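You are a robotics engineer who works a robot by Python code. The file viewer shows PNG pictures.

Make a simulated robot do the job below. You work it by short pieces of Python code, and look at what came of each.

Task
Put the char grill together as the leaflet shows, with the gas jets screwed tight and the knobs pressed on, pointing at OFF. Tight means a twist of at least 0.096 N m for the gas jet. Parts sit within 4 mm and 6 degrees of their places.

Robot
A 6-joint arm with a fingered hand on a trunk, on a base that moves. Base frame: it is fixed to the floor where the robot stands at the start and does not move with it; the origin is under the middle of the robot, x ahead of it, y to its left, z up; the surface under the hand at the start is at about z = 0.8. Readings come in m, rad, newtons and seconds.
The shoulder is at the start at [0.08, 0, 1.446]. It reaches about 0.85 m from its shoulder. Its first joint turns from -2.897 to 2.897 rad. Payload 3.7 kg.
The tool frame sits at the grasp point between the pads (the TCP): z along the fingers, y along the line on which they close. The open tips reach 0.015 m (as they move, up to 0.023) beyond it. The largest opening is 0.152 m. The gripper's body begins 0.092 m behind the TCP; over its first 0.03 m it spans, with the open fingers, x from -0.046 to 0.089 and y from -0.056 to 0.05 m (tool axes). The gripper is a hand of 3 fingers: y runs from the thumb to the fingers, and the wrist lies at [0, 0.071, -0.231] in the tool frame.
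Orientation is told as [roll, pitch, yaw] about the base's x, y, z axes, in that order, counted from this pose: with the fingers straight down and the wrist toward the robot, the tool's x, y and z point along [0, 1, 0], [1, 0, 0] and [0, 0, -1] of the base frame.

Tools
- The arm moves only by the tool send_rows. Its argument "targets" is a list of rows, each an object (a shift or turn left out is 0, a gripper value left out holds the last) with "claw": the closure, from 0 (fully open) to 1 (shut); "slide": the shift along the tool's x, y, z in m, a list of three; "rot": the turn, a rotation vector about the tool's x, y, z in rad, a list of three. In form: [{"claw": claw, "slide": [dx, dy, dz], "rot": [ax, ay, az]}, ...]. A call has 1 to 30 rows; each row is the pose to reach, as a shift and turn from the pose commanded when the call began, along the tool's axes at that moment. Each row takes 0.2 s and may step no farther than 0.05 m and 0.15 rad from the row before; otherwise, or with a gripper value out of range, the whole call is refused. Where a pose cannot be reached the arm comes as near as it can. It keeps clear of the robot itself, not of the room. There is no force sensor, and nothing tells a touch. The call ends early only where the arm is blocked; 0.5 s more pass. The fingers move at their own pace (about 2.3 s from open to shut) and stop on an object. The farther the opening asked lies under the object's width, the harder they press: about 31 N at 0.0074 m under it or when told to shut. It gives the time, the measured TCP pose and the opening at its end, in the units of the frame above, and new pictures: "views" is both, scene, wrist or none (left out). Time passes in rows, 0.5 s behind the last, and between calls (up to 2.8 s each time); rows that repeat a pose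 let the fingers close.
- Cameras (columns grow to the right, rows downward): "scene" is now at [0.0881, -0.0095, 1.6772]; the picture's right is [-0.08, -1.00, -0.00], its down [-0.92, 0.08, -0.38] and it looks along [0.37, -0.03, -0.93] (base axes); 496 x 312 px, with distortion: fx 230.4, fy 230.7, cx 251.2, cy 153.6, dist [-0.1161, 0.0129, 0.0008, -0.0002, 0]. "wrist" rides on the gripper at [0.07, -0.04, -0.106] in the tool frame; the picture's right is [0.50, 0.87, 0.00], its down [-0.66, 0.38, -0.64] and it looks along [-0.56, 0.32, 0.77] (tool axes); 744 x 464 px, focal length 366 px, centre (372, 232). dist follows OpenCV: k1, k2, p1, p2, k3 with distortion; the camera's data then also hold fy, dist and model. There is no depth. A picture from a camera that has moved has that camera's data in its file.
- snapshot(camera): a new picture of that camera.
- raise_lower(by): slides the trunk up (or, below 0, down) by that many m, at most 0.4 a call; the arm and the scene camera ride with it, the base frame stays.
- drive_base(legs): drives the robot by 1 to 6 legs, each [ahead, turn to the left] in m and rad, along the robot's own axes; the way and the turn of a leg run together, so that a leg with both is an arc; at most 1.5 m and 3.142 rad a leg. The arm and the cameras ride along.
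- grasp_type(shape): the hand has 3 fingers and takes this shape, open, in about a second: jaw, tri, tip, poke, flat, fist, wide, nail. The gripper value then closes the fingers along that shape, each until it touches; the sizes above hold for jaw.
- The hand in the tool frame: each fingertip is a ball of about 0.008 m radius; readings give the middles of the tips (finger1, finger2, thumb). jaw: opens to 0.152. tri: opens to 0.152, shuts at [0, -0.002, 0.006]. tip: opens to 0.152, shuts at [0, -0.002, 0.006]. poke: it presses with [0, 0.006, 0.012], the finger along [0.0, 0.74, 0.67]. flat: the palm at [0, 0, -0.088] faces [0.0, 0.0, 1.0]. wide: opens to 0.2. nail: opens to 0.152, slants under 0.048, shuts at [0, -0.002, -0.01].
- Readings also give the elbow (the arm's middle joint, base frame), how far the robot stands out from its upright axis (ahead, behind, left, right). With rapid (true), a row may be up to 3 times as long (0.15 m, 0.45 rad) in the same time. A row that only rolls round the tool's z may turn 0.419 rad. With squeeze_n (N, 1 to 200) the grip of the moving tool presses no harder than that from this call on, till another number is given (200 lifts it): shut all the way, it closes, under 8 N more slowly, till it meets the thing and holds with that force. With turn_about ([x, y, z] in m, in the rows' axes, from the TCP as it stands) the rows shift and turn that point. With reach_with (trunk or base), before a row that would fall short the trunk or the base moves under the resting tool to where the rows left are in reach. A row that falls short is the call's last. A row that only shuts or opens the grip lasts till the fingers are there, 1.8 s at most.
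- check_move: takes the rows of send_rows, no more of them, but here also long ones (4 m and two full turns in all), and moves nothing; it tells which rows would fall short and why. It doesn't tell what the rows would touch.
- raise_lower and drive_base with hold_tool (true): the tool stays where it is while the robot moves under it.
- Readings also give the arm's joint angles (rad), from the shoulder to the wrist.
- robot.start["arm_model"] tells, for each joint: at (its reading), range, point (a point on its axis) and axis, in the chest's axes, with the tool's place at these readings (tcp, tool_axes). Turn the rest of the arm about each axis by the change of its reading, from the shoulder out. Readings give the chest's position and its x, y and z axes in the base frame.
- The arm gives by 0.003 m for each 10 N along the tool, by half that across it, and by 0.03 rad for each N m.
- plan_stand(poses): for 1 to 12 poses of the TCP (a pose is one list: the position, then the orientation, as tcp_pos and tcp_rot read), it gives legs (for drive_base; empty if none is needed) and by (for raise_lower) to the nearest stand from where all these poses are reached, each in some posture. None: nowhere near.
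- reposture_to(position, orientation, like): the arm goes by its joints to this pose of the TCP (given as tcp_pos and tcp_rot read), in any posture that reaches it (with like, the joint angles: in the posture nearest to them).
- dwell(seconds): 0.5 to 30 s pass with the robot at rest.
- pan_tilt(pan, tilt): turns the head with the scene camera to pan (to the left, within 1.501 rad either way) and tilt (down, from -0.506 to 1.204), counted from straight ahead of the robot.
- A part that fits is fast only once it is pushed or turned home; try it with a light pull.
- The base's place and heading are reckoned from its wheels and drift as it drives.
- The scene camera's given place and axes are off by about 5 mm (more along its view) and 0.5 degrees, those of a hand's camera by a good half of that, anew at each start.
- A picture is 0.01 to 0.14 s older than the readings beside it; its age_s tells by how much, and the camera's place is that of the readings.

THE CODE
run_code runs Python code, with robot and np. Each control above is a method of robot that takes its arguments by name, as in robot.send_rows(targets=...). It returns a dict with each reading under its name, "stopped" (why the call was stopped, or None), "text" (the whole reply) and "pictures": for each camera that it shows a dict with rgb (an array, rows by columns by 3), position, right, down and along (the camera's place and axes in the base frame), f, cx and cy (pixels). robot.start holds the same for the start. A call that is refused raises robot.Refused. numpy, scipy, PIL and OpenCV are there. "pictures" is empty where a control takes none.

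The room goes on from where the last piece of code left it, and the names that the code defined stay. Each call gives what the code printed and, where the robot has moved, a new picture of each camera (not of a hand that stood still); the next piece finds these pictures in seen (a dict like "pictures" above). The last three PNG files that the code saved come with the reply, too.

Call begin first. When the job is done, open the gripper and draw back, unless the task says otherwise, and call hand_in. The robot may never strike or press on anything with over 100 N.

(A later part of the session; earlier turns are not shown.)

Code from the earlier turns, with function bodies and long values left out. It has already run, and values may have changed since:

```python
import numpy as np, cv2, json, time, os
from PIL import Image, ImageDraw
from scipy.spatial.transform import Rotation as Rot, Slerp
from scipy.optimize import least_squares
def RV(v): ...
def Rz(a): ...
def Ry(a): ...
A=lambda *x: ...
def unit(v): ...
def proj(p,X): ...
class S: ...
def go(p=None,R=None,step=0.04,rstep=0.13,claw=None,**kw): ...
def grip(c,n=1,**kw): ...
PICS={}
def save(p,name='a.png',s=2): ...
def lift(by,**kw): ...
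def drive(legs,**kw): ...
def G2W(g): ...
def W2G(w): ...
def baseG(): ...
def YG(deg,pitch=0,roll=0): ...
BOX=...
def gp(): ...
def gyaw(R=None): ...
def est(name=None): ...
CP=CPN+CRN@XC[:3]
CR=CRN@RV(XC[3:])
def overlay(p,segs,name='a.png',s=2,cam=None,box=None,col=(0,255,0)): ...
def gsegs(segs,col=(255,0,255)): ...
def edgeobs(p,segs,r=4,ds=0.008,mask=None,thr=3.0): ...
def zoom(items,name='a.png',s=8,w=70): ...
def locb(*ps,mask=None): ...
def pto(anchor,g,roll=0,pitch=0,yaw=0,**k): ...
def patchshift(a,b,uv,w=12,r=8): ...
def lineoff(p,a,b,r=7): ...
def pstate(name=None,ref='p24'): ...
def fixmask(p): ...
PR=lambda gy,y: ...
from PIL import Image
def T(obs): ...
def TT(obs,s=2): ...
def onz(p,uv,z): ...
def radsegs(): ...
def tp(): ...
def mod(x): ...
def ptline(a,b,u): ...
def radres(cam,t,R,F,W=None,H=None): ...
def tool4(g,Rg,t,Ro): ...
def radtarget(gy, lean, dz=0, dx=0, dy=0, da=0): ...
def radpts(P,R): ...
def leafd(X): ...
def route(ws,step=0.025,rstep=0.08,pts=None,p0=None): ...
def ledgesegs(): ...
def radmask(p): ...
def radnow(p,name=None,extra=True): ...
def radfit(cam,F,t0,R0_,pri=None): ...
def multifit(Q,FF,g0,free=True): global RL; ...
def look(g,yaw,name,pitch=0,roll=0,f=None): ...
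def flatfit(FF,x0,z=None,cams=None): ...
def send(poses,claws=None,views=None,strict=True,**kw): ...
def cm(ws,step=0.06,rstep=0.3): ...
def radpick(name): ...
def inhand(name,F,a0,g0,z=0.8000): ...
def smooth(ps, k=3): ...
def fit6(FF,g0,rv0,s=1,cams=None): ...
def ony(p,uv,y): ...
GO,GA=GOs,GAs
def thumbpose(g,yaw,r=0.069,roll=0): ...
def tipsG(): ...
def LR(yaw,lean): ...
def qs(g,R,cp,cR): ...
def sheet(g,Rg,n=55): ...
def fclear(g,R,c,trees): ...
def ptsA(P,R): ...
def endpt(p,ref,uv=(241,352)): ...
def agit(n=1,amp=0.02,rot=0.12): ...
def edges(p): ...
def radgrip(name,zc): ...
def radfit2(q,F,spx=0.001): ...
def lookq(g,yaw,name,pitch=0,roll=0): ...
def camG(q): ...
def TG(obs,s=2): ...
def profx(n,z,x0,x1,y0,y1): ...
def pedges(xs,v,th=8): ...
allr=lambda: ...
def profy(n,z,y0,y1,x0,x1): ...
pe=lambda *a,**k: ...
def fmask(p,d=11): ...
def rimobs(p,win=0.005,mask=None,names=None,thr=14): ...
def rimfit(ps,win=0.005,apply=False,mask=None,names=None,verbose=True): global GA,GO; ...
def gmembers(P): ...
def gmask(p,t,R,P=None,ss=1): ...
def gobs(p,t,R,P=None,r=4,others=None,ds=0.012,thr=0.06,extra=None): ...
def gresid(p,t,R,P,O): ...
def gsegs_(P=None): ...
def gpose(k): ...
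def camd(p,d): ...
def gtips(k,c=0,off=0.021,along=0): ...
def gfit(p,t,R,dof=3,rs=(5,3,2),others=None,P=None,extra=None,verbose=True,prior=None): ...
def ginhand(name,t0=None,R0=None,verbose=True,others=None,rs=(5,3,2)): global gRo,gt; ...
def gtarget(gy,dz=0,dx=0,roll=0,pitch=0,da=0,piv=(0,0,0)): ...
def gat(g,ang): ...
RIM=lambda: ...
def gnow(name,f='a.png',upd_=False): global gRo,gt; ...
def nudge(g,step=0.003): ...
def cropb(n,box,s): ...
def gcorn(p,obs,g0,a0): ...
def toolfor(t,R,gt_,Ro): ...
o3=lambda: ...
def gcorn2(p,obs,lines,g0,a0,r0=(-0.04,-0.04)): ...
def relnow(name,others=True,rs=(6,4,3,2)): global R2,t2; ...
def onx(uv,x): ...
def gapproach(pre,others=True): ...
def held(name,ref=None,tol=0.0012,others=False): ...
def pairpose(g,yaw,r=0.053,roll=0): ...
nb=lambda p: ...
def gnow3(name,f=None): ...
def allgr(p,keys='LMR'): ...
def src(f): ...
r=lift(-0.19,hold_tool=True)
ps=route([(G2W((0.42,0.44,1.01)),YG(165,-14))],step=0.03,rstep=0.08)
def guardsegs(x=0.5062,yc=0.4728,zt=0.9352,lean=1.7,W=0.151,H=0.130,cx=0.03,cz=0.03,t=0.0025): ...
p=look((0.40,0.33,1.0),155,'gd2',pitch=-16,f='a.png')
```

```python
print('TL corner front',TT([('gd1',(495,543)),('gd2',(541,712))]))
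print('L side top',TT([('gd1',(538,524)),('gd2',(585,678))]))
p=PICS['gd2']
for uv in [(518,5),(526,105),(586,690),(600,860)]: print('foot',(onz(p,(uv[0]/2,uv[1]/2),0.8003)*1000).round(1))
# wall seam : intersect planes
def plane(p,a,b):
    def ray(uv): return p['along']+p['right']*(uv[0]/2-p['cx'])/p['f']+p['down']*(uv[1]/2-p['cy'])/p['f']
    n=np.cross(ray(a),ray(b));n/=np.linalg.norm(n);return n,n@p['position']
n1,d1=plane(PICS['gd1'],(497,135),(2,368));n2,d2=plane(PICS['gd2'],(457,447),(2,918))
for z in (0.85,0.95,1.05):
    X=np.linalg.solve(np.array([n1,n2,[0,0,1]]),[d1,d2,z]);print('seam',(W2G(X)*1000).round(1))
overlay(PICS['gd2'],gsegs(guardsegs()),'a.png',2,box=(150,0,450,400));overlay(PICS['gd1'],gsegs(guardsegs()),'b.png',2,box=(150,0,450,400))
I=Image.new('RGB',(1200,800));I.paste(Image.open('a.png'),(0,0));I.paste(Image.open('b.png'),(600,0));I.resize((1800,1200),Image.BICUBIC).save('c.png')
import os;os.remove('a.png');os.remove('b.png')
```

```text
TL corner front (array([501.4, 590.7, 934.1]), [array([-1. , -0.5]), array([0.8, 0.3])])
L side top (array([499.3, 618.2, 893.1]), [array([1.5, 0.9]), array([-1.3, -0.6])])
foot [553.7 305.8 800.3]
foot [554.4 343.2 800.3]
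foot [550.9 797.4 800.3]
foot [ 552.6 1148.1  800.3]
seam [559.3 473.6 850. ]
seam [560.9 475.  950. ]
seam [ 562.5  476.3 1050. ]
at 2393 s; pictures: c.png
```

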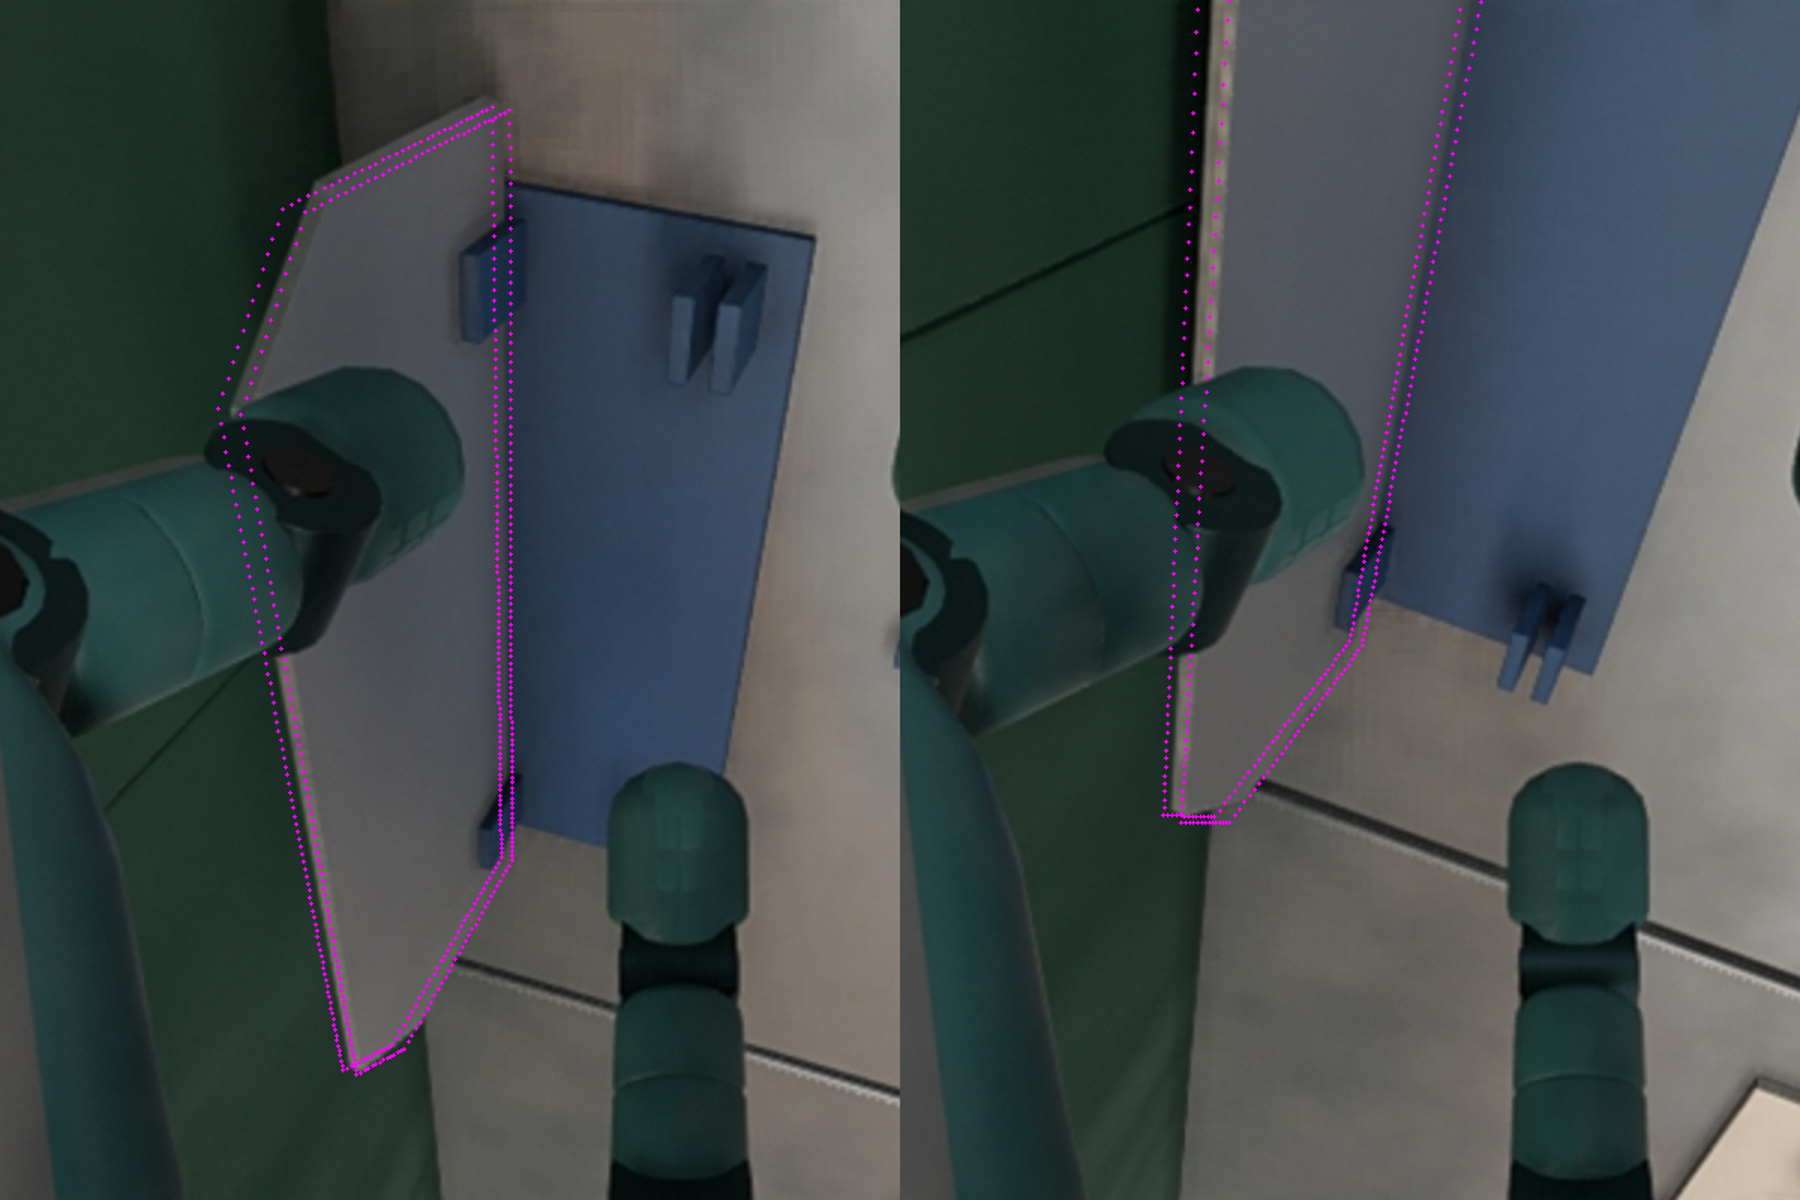

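```python
zoom([('gd2',(315,35)),('gd2',(258,62)),('gd2',(232,136)),('gd2',(269,355)),('gd2',(292,339)),('gd2',(320,280)),('gd1',(246,270)),('gd1',(268,262)),('gd1',(300,205))],'a.png',s=10,w=50)
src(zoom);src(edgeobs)
```

```text
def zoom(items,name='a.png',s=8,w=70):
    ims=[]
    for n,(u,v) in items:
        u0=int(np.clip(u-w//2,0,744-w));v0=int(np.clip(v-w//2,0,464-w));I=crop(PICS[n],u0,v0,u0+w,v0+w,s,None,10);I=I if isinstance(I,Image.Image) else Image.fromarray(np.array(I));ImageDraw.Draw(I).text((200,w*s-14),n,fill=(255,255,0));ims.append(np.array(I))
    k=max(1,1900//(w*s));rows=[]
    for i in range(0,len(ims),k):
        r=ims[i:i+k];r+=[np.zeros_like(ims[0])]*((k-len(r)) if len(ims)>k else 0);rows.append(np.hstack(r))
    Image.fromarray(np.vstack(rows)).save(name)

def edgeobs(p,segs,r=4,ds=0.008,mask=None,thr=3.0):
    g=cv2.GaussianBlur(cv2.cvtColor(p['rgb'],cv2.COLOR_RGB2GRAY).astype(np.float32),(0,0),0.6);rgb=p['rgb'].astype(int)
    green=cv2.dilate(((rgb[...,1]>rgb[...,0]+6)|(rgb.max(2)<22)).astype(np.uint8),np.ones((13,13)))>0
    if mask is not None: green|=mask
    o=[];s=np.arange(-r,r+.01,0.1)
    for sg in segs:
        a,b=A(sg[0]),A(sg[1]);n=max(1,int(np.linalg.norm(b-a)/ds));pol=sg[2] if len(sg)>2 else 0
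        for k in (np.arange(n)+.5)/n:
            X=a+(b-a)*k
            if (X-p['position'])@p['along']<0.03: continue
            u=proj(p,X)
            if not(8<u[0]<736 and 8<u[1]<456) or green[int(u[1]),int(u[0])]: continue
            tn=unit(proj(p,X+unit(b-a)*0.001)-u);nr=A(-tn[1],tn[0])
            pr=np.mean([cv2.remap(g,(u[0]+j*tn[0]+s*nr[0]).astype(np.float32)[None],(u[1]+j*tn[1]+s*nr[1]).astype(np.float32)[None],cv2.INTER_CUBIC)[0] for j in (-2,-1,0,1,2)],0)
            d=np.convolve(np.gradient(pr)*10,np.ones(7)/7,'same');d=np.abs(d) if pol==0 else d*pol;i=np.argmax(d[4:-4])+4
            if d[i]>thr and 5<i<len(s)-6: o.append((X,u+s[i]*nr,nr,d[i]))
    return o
at 2393 s; pictures: a.png
```

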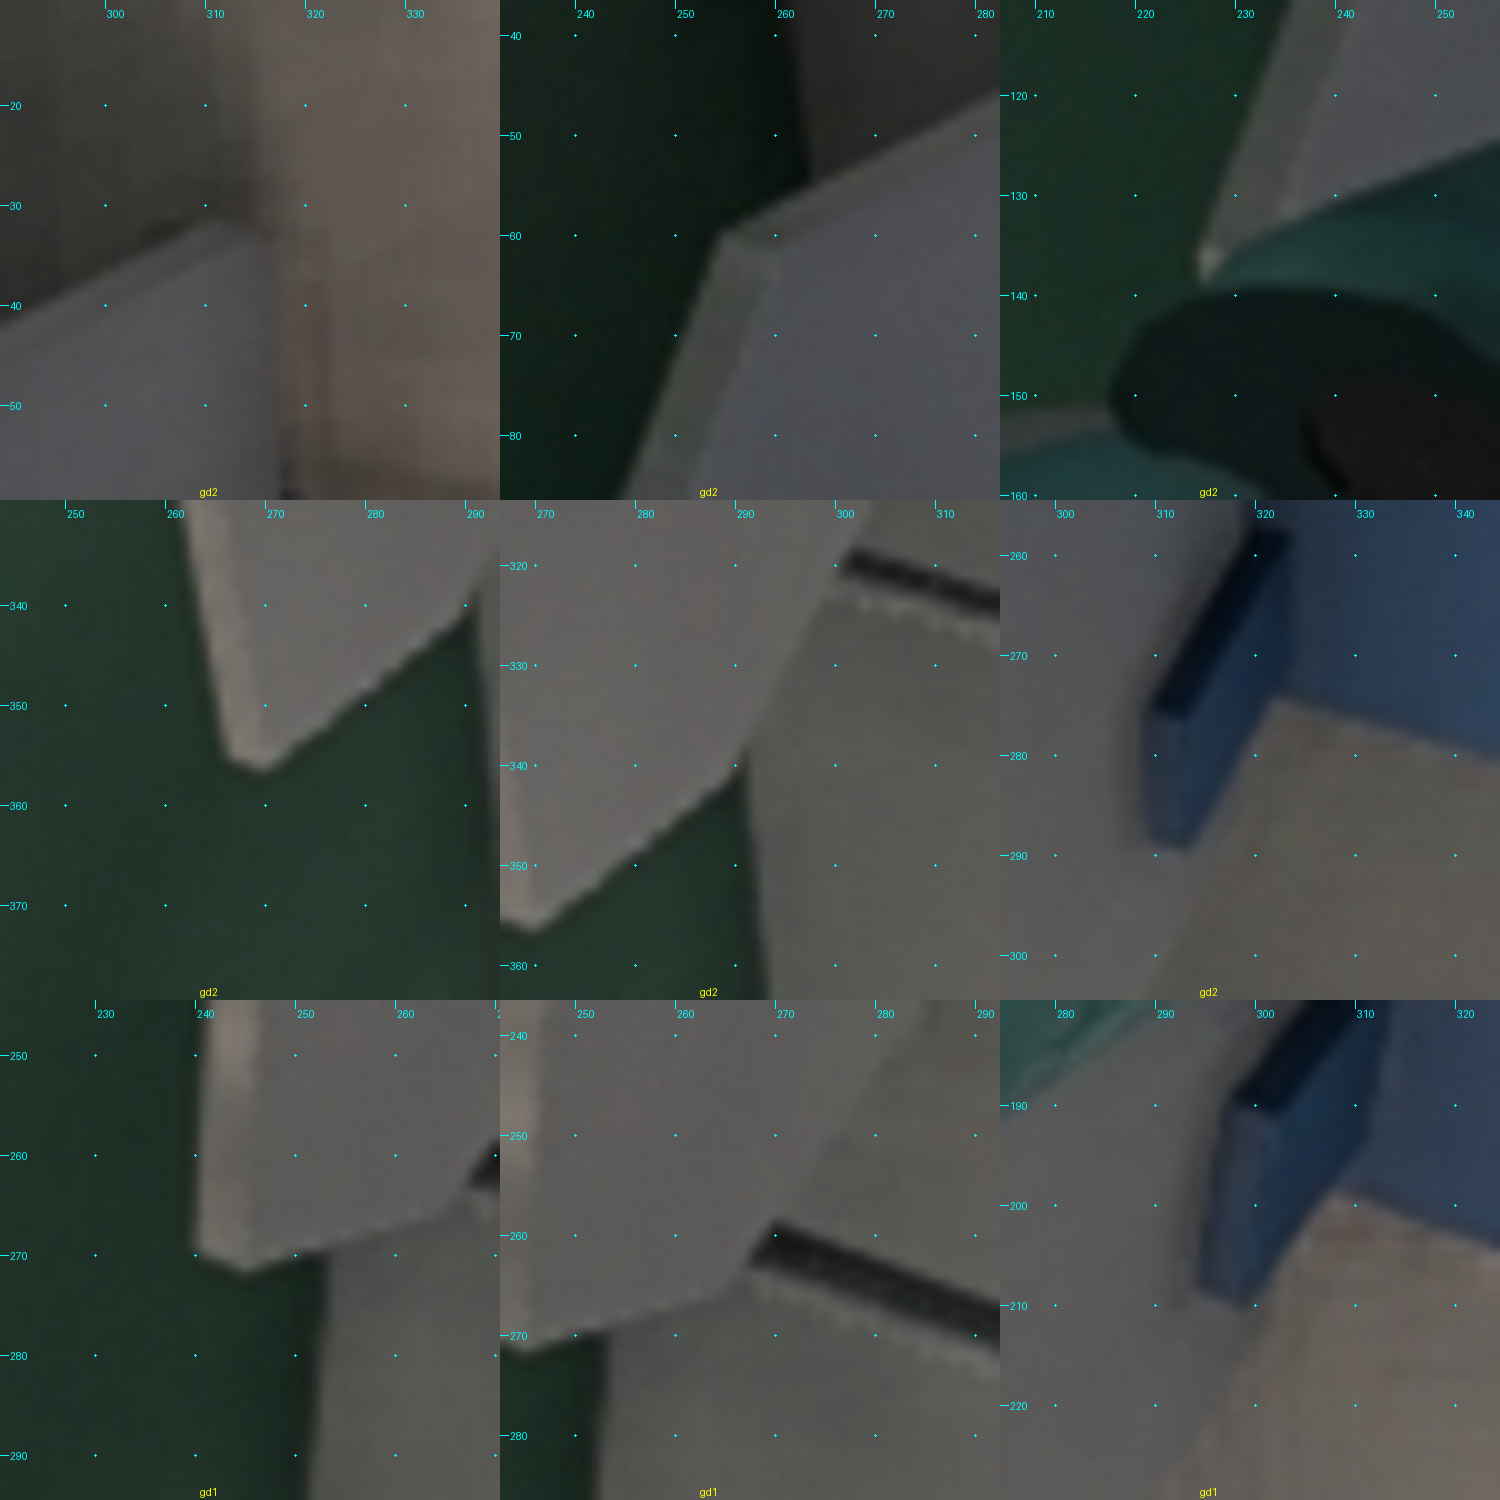

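```python
# local coords: origin top centre mid-plane; x back, y left, z up
def gpt(k,d,t=0.0025):
    W,H,cx,cz=d
    s={'f':-t,'b':t}[k[2]];sy={'L':1,'R':-1}[k[0]]
    y,z={'T':(W-cx,0),'S':(W,-cz),'B':(W,-H)}[k[1]]
    return A(s,sy*y,z)
obs=[('gd2','RBb',(311.3,31.3)),('gd2','RSb',(254.5,59.8)),('gd2','RSf',(260.5,61.5)),('gd2','RTb',(226.3,135.2)),('gd2','LTb',(266.3,355.2)),('gd2','LTf',(270,356.7)),('gd2','LSf',(290.3,340.6)),('gd1','LTb',(240,270)),('gd1','LTf',(245.2,271.8)),('gd1','LSf',(265.8,265.5))]
def f(x):
    R=Rz(x[3])@Ry(x[4]);d=(x[5],x[2]-0.8055,x[6],x[7])
    r=[proj(PICS[n],G2W(x[:3]+R@gpt(k,d,x[8])))-A(uv) for n,k,uv in obs]
    return np.r_[np.ravel(r),(x[4]-0.03)/0.03,(x[2]-0.9352)/0.001]
s=least_squares(f,[0.506,0.473,0.935,0,0.03,0.151,0.03,0.03,0.0025],x_scale=0.001);print((s.x*1000).round(1),s.fun.round(1))
```

```text
[504.6 471.1 934.7   1.1   0.6 152.   31.9  40.8   2.1] [ 0.1  0.3  0.2  0.2  0.3 -0.4 -0.7  0.1 -0.3  0.3 -0.2 -0.  -0.9  0.4  0.6 -0.1  0.3 -0.1  0.2 -0.1 -1.  -0.5]
at 2393 s; pictures: none, as the robot has not moved
```

```python
GDIM=(0.1515,0.1295,0.0315,0.041);GT=0.0023
def gdsegs(g,Rg=np.eye(3),faces='fb'):
    ks=['RB','LB','LS','LT','RT','RS'];L=[]
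    for f_ in faces:
        P=[A(g)+Rg@gpt(k+f_,GDIM,GT) for k in ks];L+=[(P[i],P[(i+1)%6]) for i in range(6)]
    return L
grip(0.83)
ws=[(G2W((0.44,0.44,0.995)),YG(170,-15)),(G2W((0.485,0.471,0.975)),YG(180,-14))]
ps=route(ws,step=0.025,rstep=0.06)
print(cm(ws+[(G2W((0.499,0.471,0.96)),YG(180,-13)),(G2W((0.499,0.471,0.917)),YG(180,-13)),(G2W((0.499,0.471,0.917)),YG(180,-10)),(G2W((0.497,0.471,0.975)),YG(180,-10))])[:400])
if ps:
    send(ps);p=est('gd3');overlay(p,gsegs(gdsegs((0.5046,0.4711,0.9347))),'a.png',2);print(gp(),gyaw(),S.q,S.cp,tipsG(),tp())
```

```text
ok True n 8 marg 0.19 env (0.008, 'rack') leaf None
every row is in reach
fingertips at the last pose, as now bent (base frame): [[0.712, 0.446, 0.969], [0.704, 0.474, 0.969], [0.736, 0.467, 0.973]]
[486.1 471.4 972.5] -179.9779147835096 [-0.354  0.979  0.     1.007 -0.297 -1.094 -2.806] [0.0395 0.109  1.2679] [[477.4, 453.0, 965.1], [477.1, 489.2, 964.1], [507.9, 471.3, 971.3]] ([[18.3, 10.2, 5.2], [-17.9, 10.7, 6.0], [0.1, -20.9, 6.3]], 25.8)
at 2397 s; pictures: scene, wrist, a.png
```

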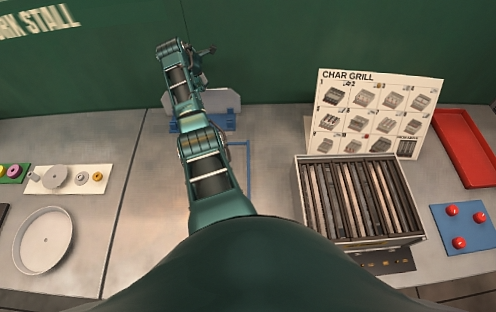

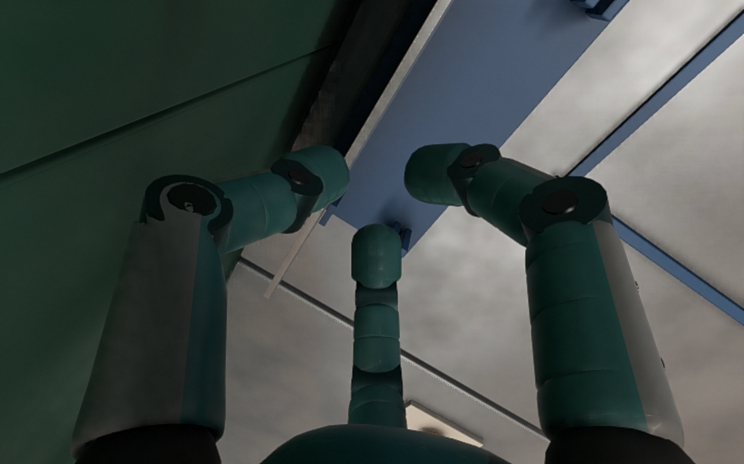

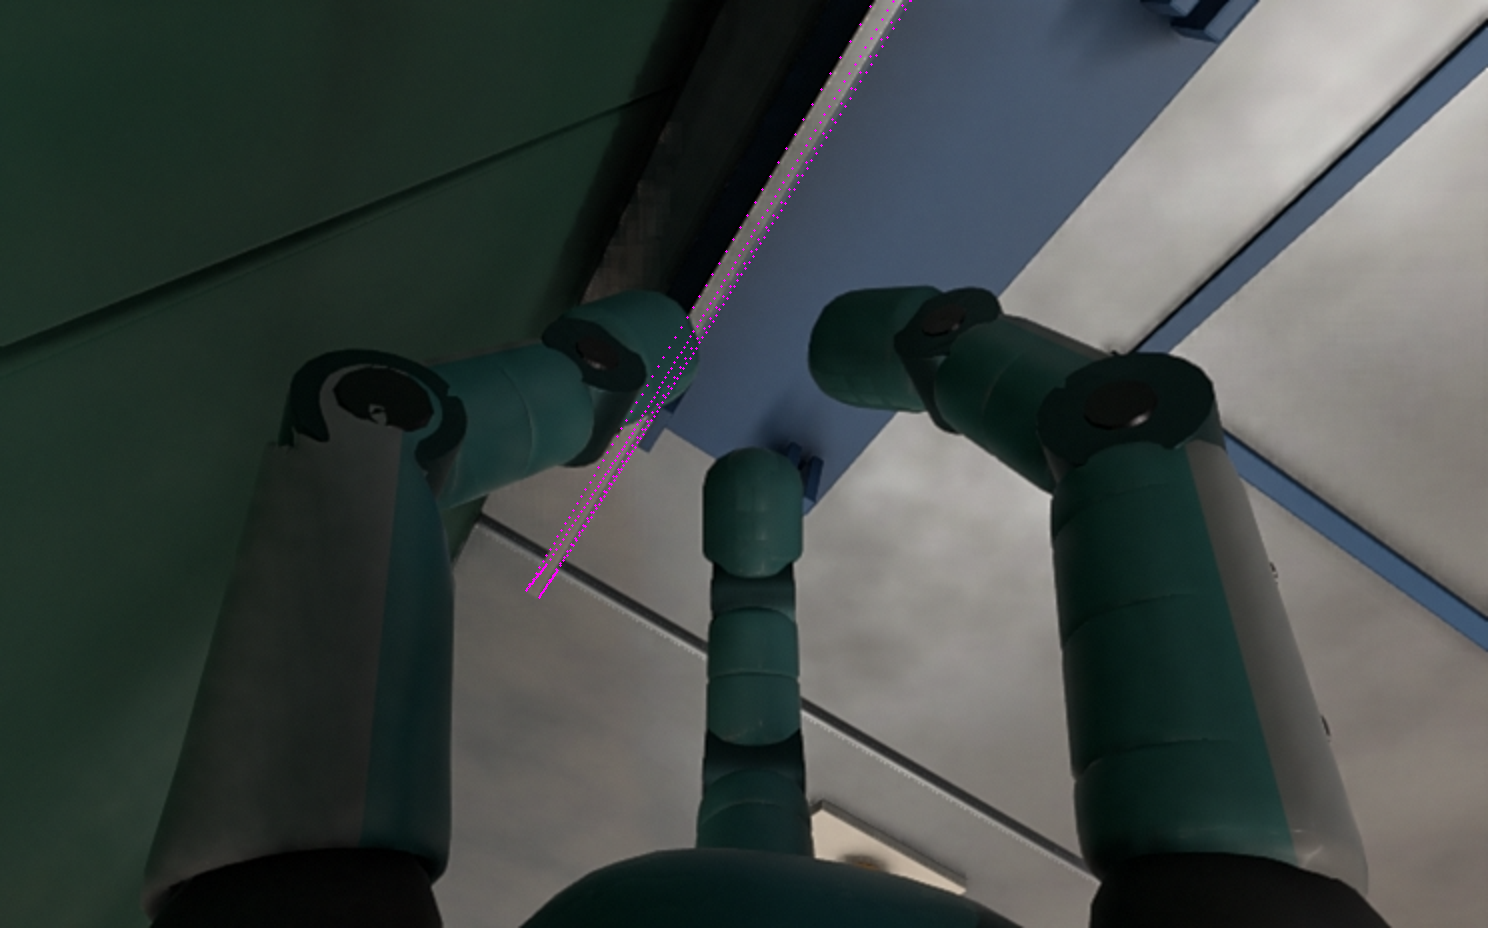

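```python
n3,d3=plane(PICS['gd3'],(672,87),(2,354))
for z in (0.85,0.95,1.05):
    X=np.linalg.solve(np.array([n3,n2,[0,0,1]]),[d3,d2,z]);print('seam',(W2G(X)*1000).round(1))
go(G2W((0.4972,0.471,0.962)),YG(180,-13),step=0.008,rstep=0.03);print(gp(),tipsG())
go(G2W((0.4972,0.471,0.946)),YG(180,-13),step=0.008,rstep=0.03);print(gp(),tipsG())
p=est('gd4');overlay(p,gsegs(gdsegs((0.5046,0.4711,0.9347))),'a.png',2)
```

```text
seam [543.7 454.3 850. ]
seam [566.2 481.5 950. ]
seam [ 588.6  508.7 1050. ]
[496.  472.7 960.4] [[487.1, 454.5, 953.1], [486.9, 490.7, 952.2], [517.8, 472.6, 958.8]]
[497.  471.6 945.2] [[488.2, 453.3, 937.9], [488.0, 489.5, 937.0], [518.8, 471.4, 943.6]]
at 2399 s; pictures: scene, wrist, a.png
```

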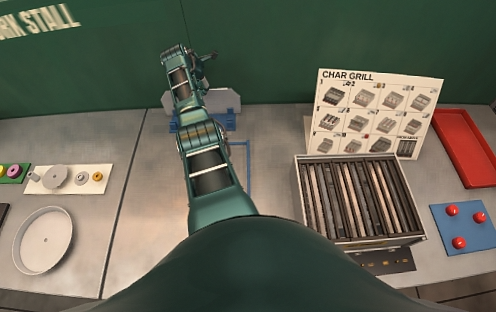

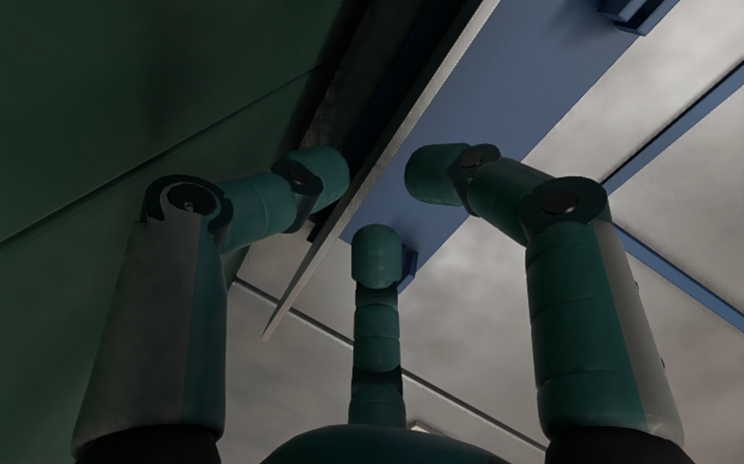

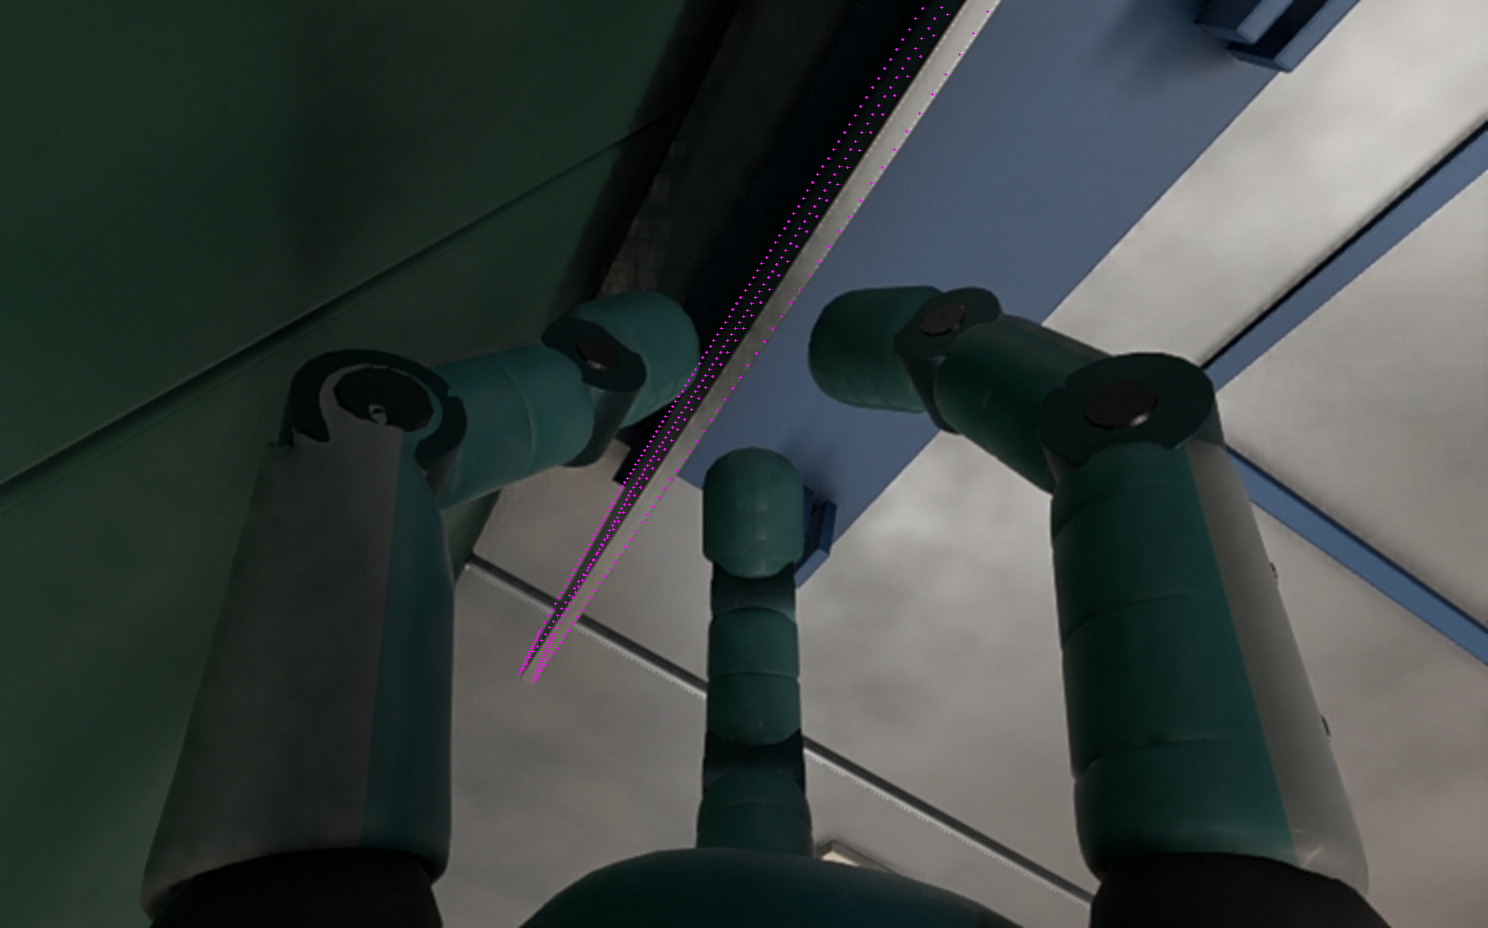

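```python
go(G2W((0.4978,0.471,0.916)),YG(180,-13),step=0.006,rstep=0.03);print(gp(),tipsG())
p=est('gd5');save(p,'a.png',2)
grip(0.885);go(G2W((0.4985,0.471,0.916)),YG(180,-10),step=0.006,rstep=0.02);print(gp(),tipsG(),tp())
grip(1.0,3,squeeze_n=200);print(gp(),tipsG(),tp(),S.q)
p=est('gd6');overlay(p,gsegs(gdsegs((0.5046,0.4711,0.9347))),'b.png',2)
```

```text
[497.8 470.3 914. ] [[488.9, 452.1, 906.7], [488.7, 488.3, 905.8], [519.5, 470.2, 912.4]]
[496.6 471.  913.9] [[489.4, 457.0, 907.2], [489.6, 486.5, 906.6], [514.2, 471.2, 910.9]] ([[14.1, 8.2, 5.4], [-15.4, 8.2, 6.0], [-0.2, -16.8, 6.0]], 17.5)
[495.9 471.8 913.1] [[493.4, 466.7, 907.1], [494.0, 477.2, 907.7], [508.8, 471.4, 909.8]] ([[5.1, 3.4, 5.5], [-5.4, 2.7, 5.0], [0.3, -12.2, 5.4]], 3.0) [-0.339  1.086  0.     0.576 -0.318 -0.846 -2.723]
at 2404 s; pictures: scene, wrist, a.png, b.png
```

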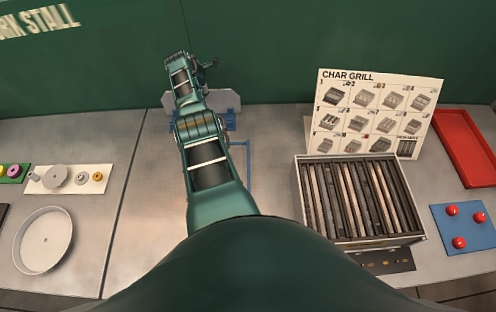

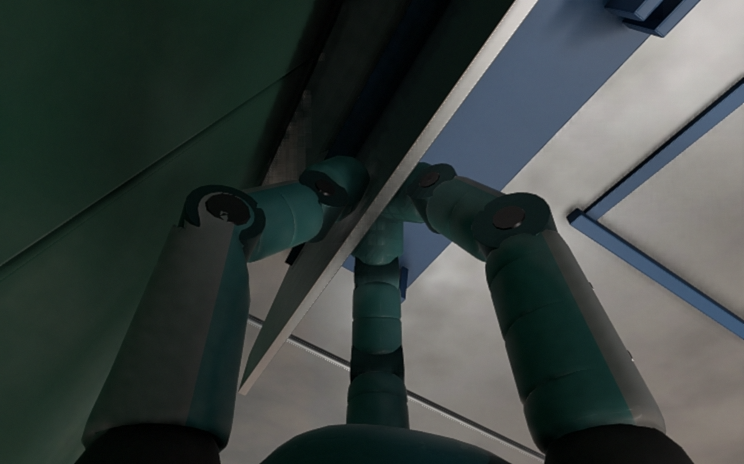

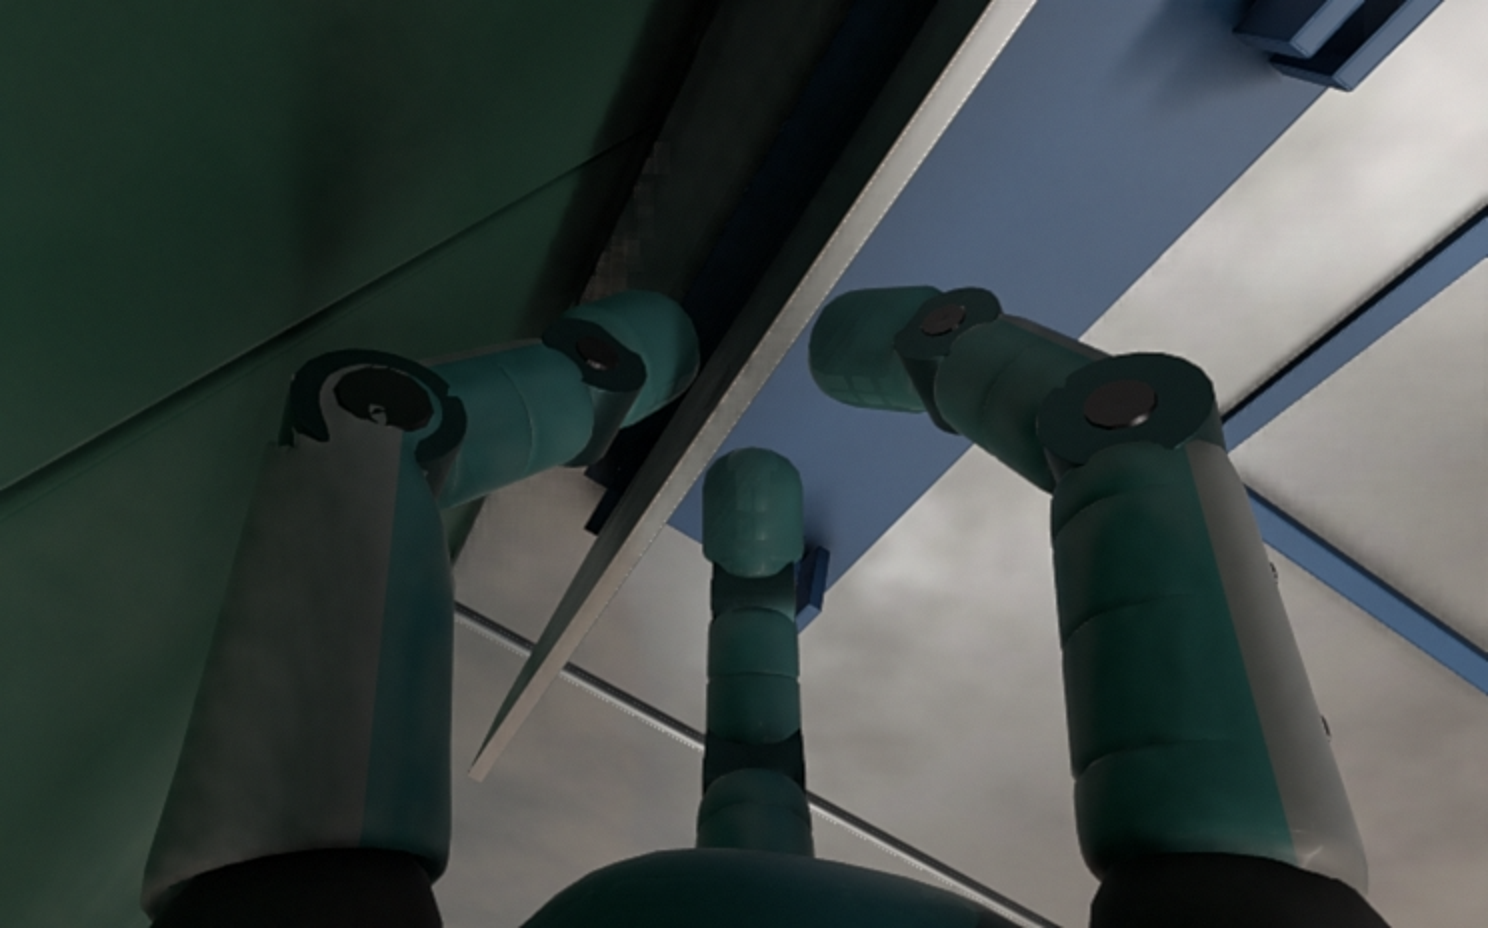

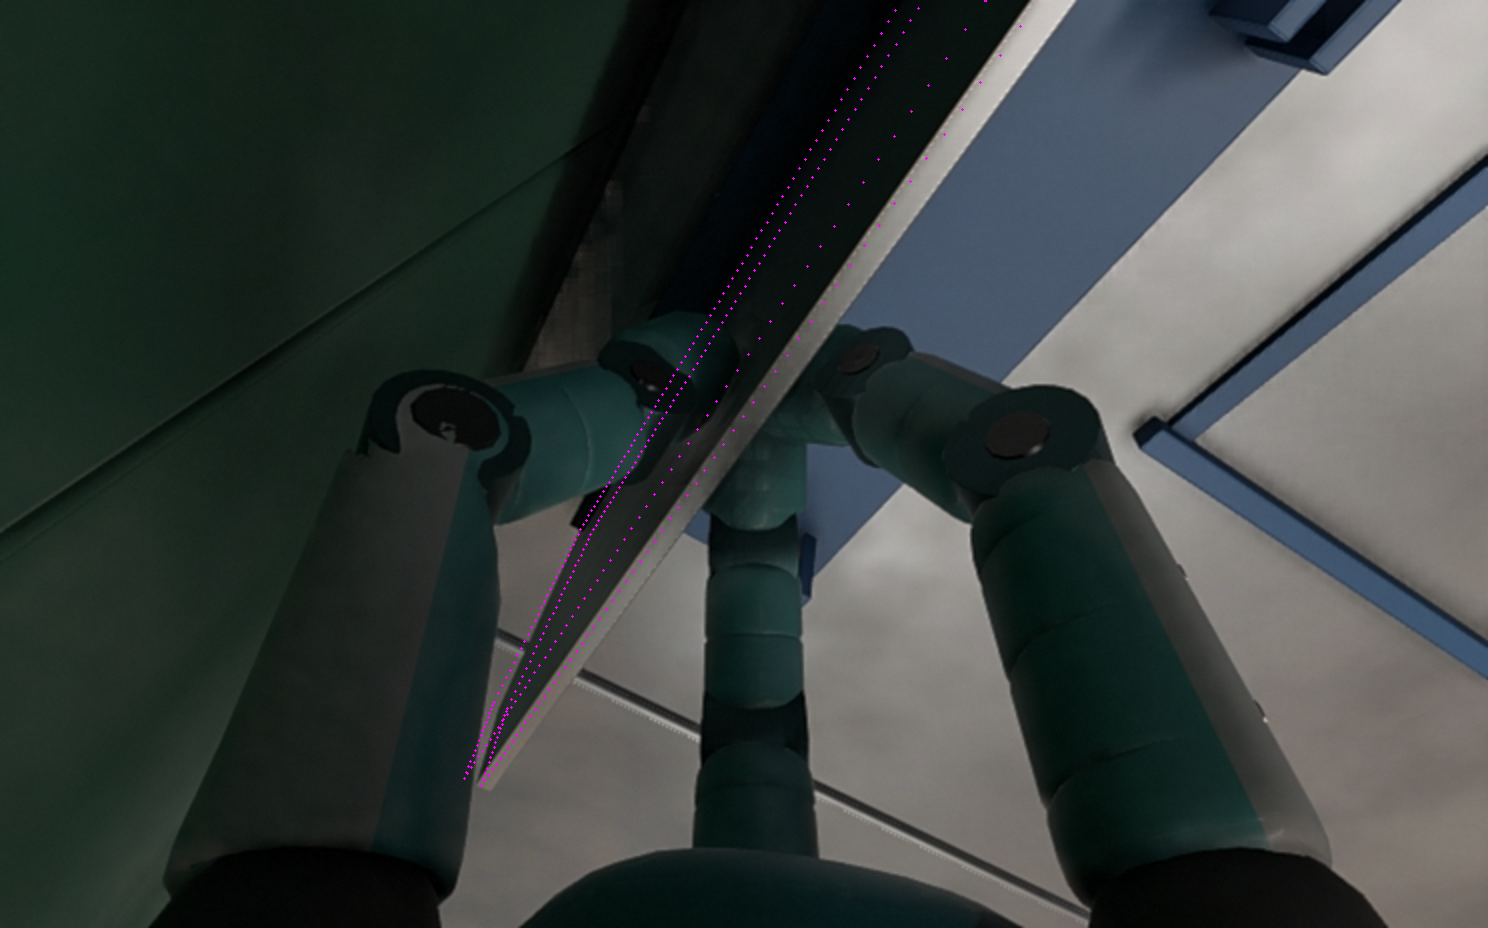

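```python
g0=A(0.4985,0.471,0.916);R_=YG(180,-10)
go(G2W(g0+A(0,0,0.012)),R_,step=0.003);print(gp(),tp());p=est('gd7')
ps=[]
for k in range(4): ps+=[(G2W(g0+A(0,0,0.024)),R_),(G2W(g0+A(0,0,0.010)),R_)]
ps+=[(G2W(g0+A(0,0,0.012)),R_)]
send(ps);print(gp(),tp());p=est('gd8')
robot.dwell(seconds=5);p=est('gd9');print(tp())
I=Image.new('RGB',(1800,1400))
for i,n in enumerate(['gd6','gd7','gd8','gd9']): I.paste(Image.fromarray(np.clip((PICS[n]['rgb']/255.)**0.6*255,0,255).astype(np.uint8)).crop((220,120,520,420)).resize((700,700),Image.BICUBIC),((i%2)*700,(i//2)*700))
I.crop((0,0,1400,1400)).save('a.png')
```

```text
[497.5 472.9 927. ] ([[5.1, 3.4, 5.5], [-5.4, 2.7, 5.0], [0.3, -12.2, 5.4]], 3.0)
[497.4 470.3 927.6] ([[5.1, 3.4, 5.5], [-5.4, 2.7, 5.0], [0.3, -12.2, 5.4]], 3.0)
([[5.1, 3.4, 5.5], [-5.4, 2.7, 5.0], [0.3, -12.2, 5.4]], 3.0)
at 2413 s; pictures: scene, wrist, a.png
```

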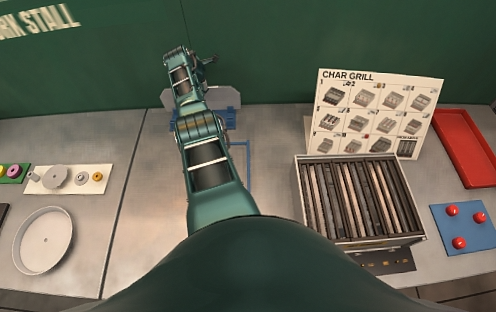

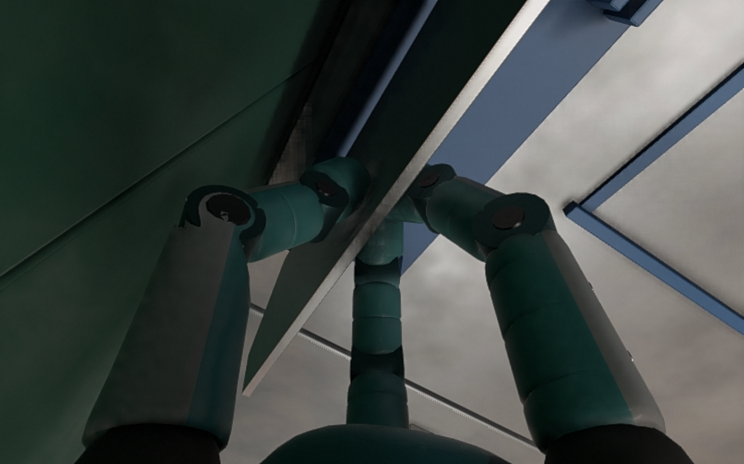

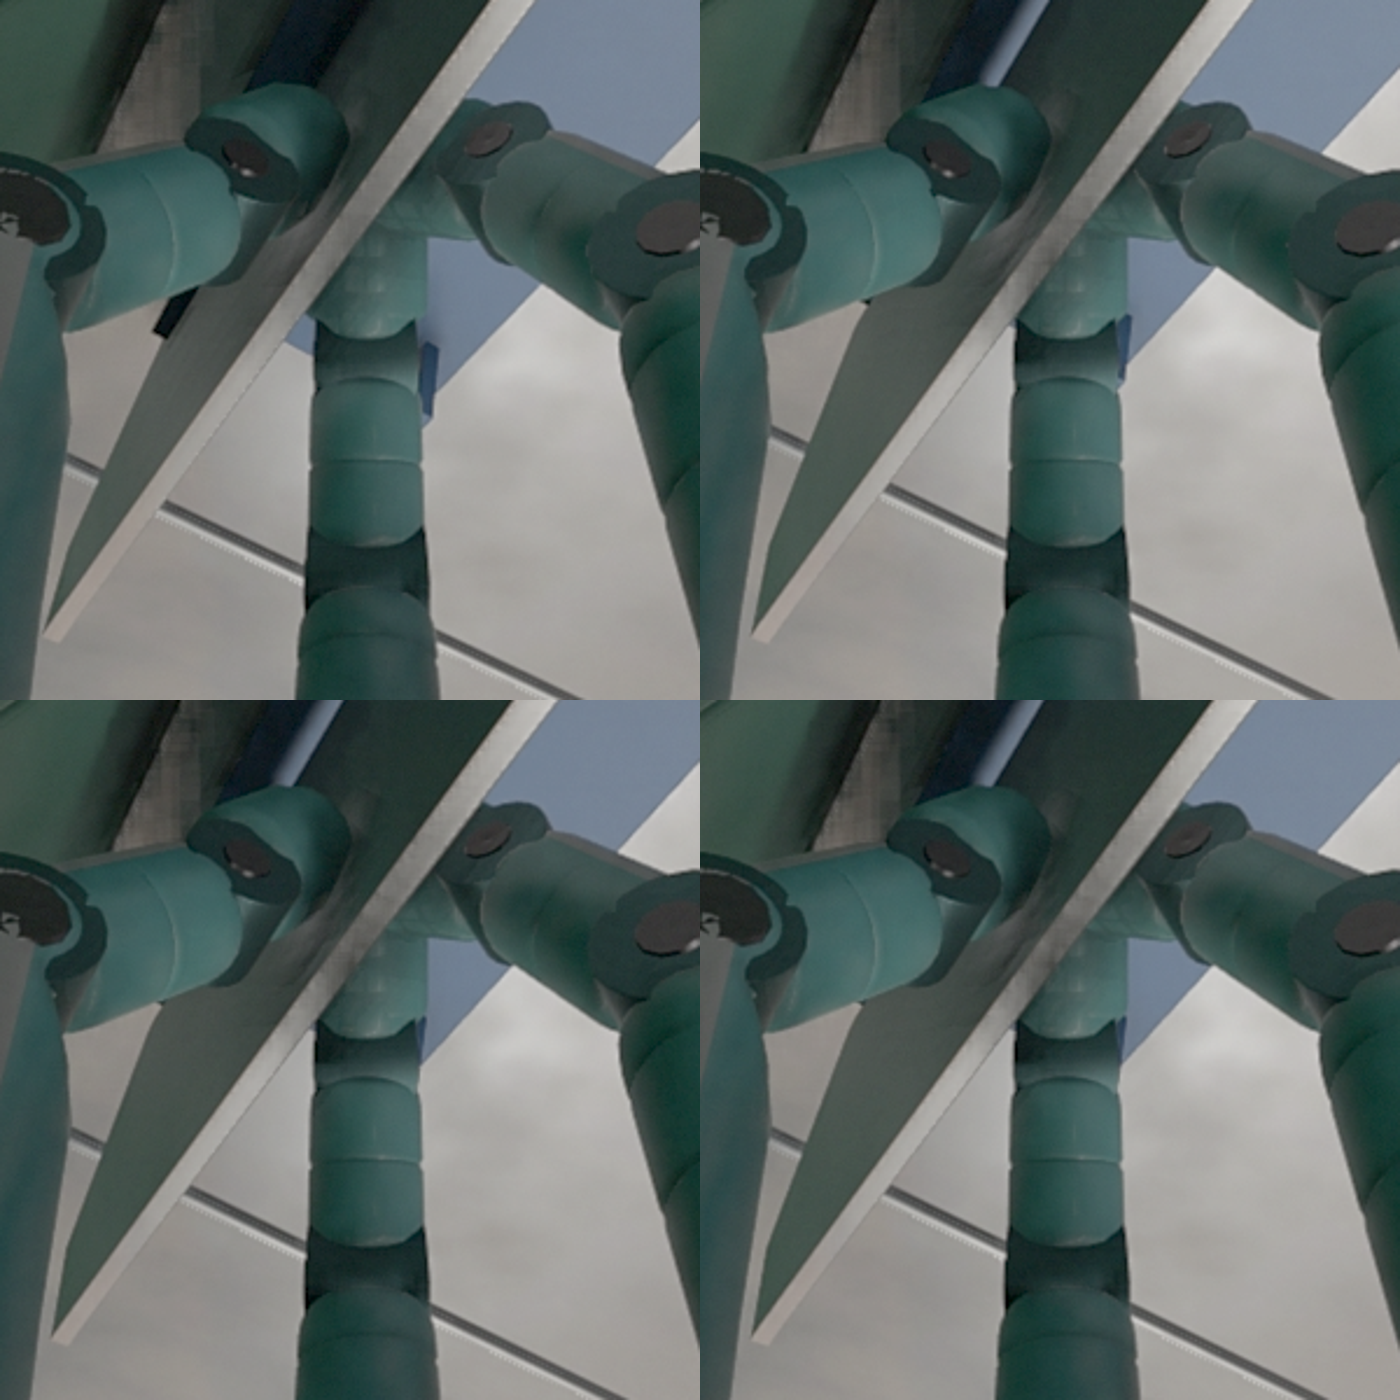

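```python
p=PICS['gd6']
# initial in-hand pose (object -> tool)
Rw=Rz(GA)@Ry(np.radians(-1.5));gt_=G2W((0.501,0.4711,0.9347))
GH=[p['tR'].T@(gt_-p['tp']),p['tR'].T@Rw];print(GH[0]*1000,GH[1].round(3))
CAMT={'position':CP,'right':CR[:,0],'down':CR[:,1],'along':CR[:,2],'f':PICS['gd6']['f'],'cx':372.,'cy':232.}
def gedge(p,t,R,r=4,dbg=None):
    cam=dict(CAMT);cam['rgb']=p['rgb']
    g=cv2.GaussianBlur(p['rgb'].astype(np.float32),(0,0),0.6);g=np.sqrt(g+4)*10
    E=[('RTb','LTb'),('RTf','LTf'),('LTb','LSb'),('LSb','LBb'),('LBb','RBb'),('LTb','LTf')]
    fm=FM;o=[];s=np.arange(-r,r+.01,0.1)
    for ka,kb in E:
        a,b=gpt(ka,GDIM,GT),gpt(kb,GDIM,GT);n=max(1,int(np.linalg.norm(b-a)/0.005))
        for k in (np.arange(n)+.5)/n:
            X=a+(b-a)*k;Y=t+R@X
            if (Y-CP)@CR[:,2]<0.03: continue
            u=proj(cam,Y)
            if not(8<u[0]<736 and 6<u[1]<456) or fm[int(u[1]),int(u[0])]: continue
            tn=unit(proj(cam,Y+R@unit(b-a)*0.001)-u);nr=A(-tn[1],tn[0])
            pr=np.mean([cv2.remap(g,(u[0]+j*tn[0]+s*nr[0]).astype(np.float32)[None],(u[1]+j*tn[1]+s*nr[1]).astype(np.float32)[None],cv2.INTER_CUBIC)[0] for j in (-1,0,1)],0)
            d=np.linalg.norm(np.gradient(pr,axis=0),axis=1)*10;d=np.convolve(d,np.ones(7)/7,'same');i=np.argmax(d[4:-4])+4
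            if d[i]>2 and 5<i<len(s)-6: o.append((X,u+s[i]*nr,nr,ka+kb))
    return o
FMI=Image.new('L',(744,464));d=ImageDraw.Draw(FMI)
d.polygon([(70,464),(180,215),(200,178),(295,170),(320,150),(360,150),(375,185),(345,240),(255,268),(246,330),(232,464)],fill=255)
d.polygon([(350,215),(345,240),(345,464),(680,464),(560,200),(440,155),(405,160)],fill=255);FM=np.array(FMI)>0
def gdfit(p,pts=(),it=(7,4,2.5),show='a.png'):
    t,R=GH
    for r in it:
        O=gedge(p,t,R,r)
        def f(x):
            tt=t+x[:3];RR=RV(x[3:])@R
            e=[(proj(CAMT,tt+RR@X)-u)@nr for X,u,nr,k in O]
            for k,uv in pts: e+=list((proj(CAMT,tt+RR@gpt(k,GDIM,GT))-A(uv))*3)
            pl=(RR.T@(A(0,-0.0046,0.0054)-tt))
            return np.r_[e,pl[0]/0.0005,(pl[1]-0.0007)/0.001,(pl[2]+0.026)/0.002]
        s=least_squares(f,np.zeros(6),x_scale=0.001,loss='cauchy',f_scale=0.7);t=t+s.x[:3];R=RV(s.x[3:])@R
    GH[:]=[t,R];Rn=Rot.from_matrix((YG(180)).T@Rz(GA)).as_matrix()
    print('t',(t*1000).round(1),'rel deg (roll,pitch,yaw)',np.degrees(Rot.from_matrix(Rn.T@R).as_rotvec()).round(2),'n',{k:sum(o[3]==k for o in O) for k in set(o[3] for o in O)},'mad',np.median(np.abs(s.fun)).round(2),s.fun[-3:].round(1))
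    Rg=Rz(-GA)@p['tR']@R;g=W2G(p['tp']+p['tR']@t);print(' world top',(g*1000).round(1),'rot',np.degrees(Rot.from_matrix(Rg).as_rotvec()).round(2),'BL',((g+Rg@A(0,GDIM[0],-GDIM[1]))*1000).round(1),'BR',((g+Rg@A(0,-GDIM[0],-GDIM[1]))*1000).round(1))
    if show:
        q=dict(CAMT);q['rgb']=np.clip((p['rgb']/255.)**0.65*255,0,255).astype(np.uint8);overlay(q,[(a,b,(255,0,255)) for a,b in gdsegs(t,R)],show,3,box=(180,0,600,420))
gdfit(PICS['gd6'],show='a.png')
gdfit(PICS['gd7'],show=None)
gdfit(PICS['gd9'],show='b.png')
```

```text
[  0.6751  -8.0927 -20.7336] [[-0.003 -1.     0.001]
 [-0.99   0.003 -0.14 ]
 [ 0.14  -0.002 -0.99 ]]
t [-38.5  -3.2  -6.6] rel deg (roll,pitch,yaw) [-1.78  7.41  0.53] n {'RTfLTf': 36, 'RTbLTb': 37, 'LBbRBb': 25, 'LTbLSb': 5, 'LTbLTf': 1, 'LSbLBb': 17} mad 0.18 [  5.3 -38.9   6.5]
 world top [498.7 510.3 919.9] rot [-1.88 -2.16  0.22] BL [503.1 657.5 785.6] BR [504.  354.6 795.5]
t [-34.3  -1.6  -7.4] rel deg (roll,pitch,yaw) [-1.58  4.43  0.56] n {'RTfLTf': 35, 'RTbLTb': 36, 'LBbRBb': 22, 'LTbLSb': 10, 'LTbLTf': 1, 'LSbLBb': 17} mad 0.19 [  7.4 -34.7   6.2]
 world top [497.6 507.2 934.5] rot [-1.75 -5.24  0.29] BL [508.9 654.7 801. ] BR [510.  351.9 810.3]
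t [-35.3  -1.1  -7.3] rel deg (roll,pitch,yaw) [-1.47  3.63  0.51] n {'RTfLTf': 35, 'RTbLTb': 38, 'LBbRBb': 22, 'LTbLSb': 10, 'LTbLTf': 1, 'LSbLBb': 17} mad 0.18 [  8.  -35.7   6.3]
 world top [497.7 505.7 934.6] rot [-1.61 -6.17  0.35] BL [510.9 653.6 801.6] BR [512.3 350.7 810.2]
at 2413 s; pictures: a.png, b.png
```

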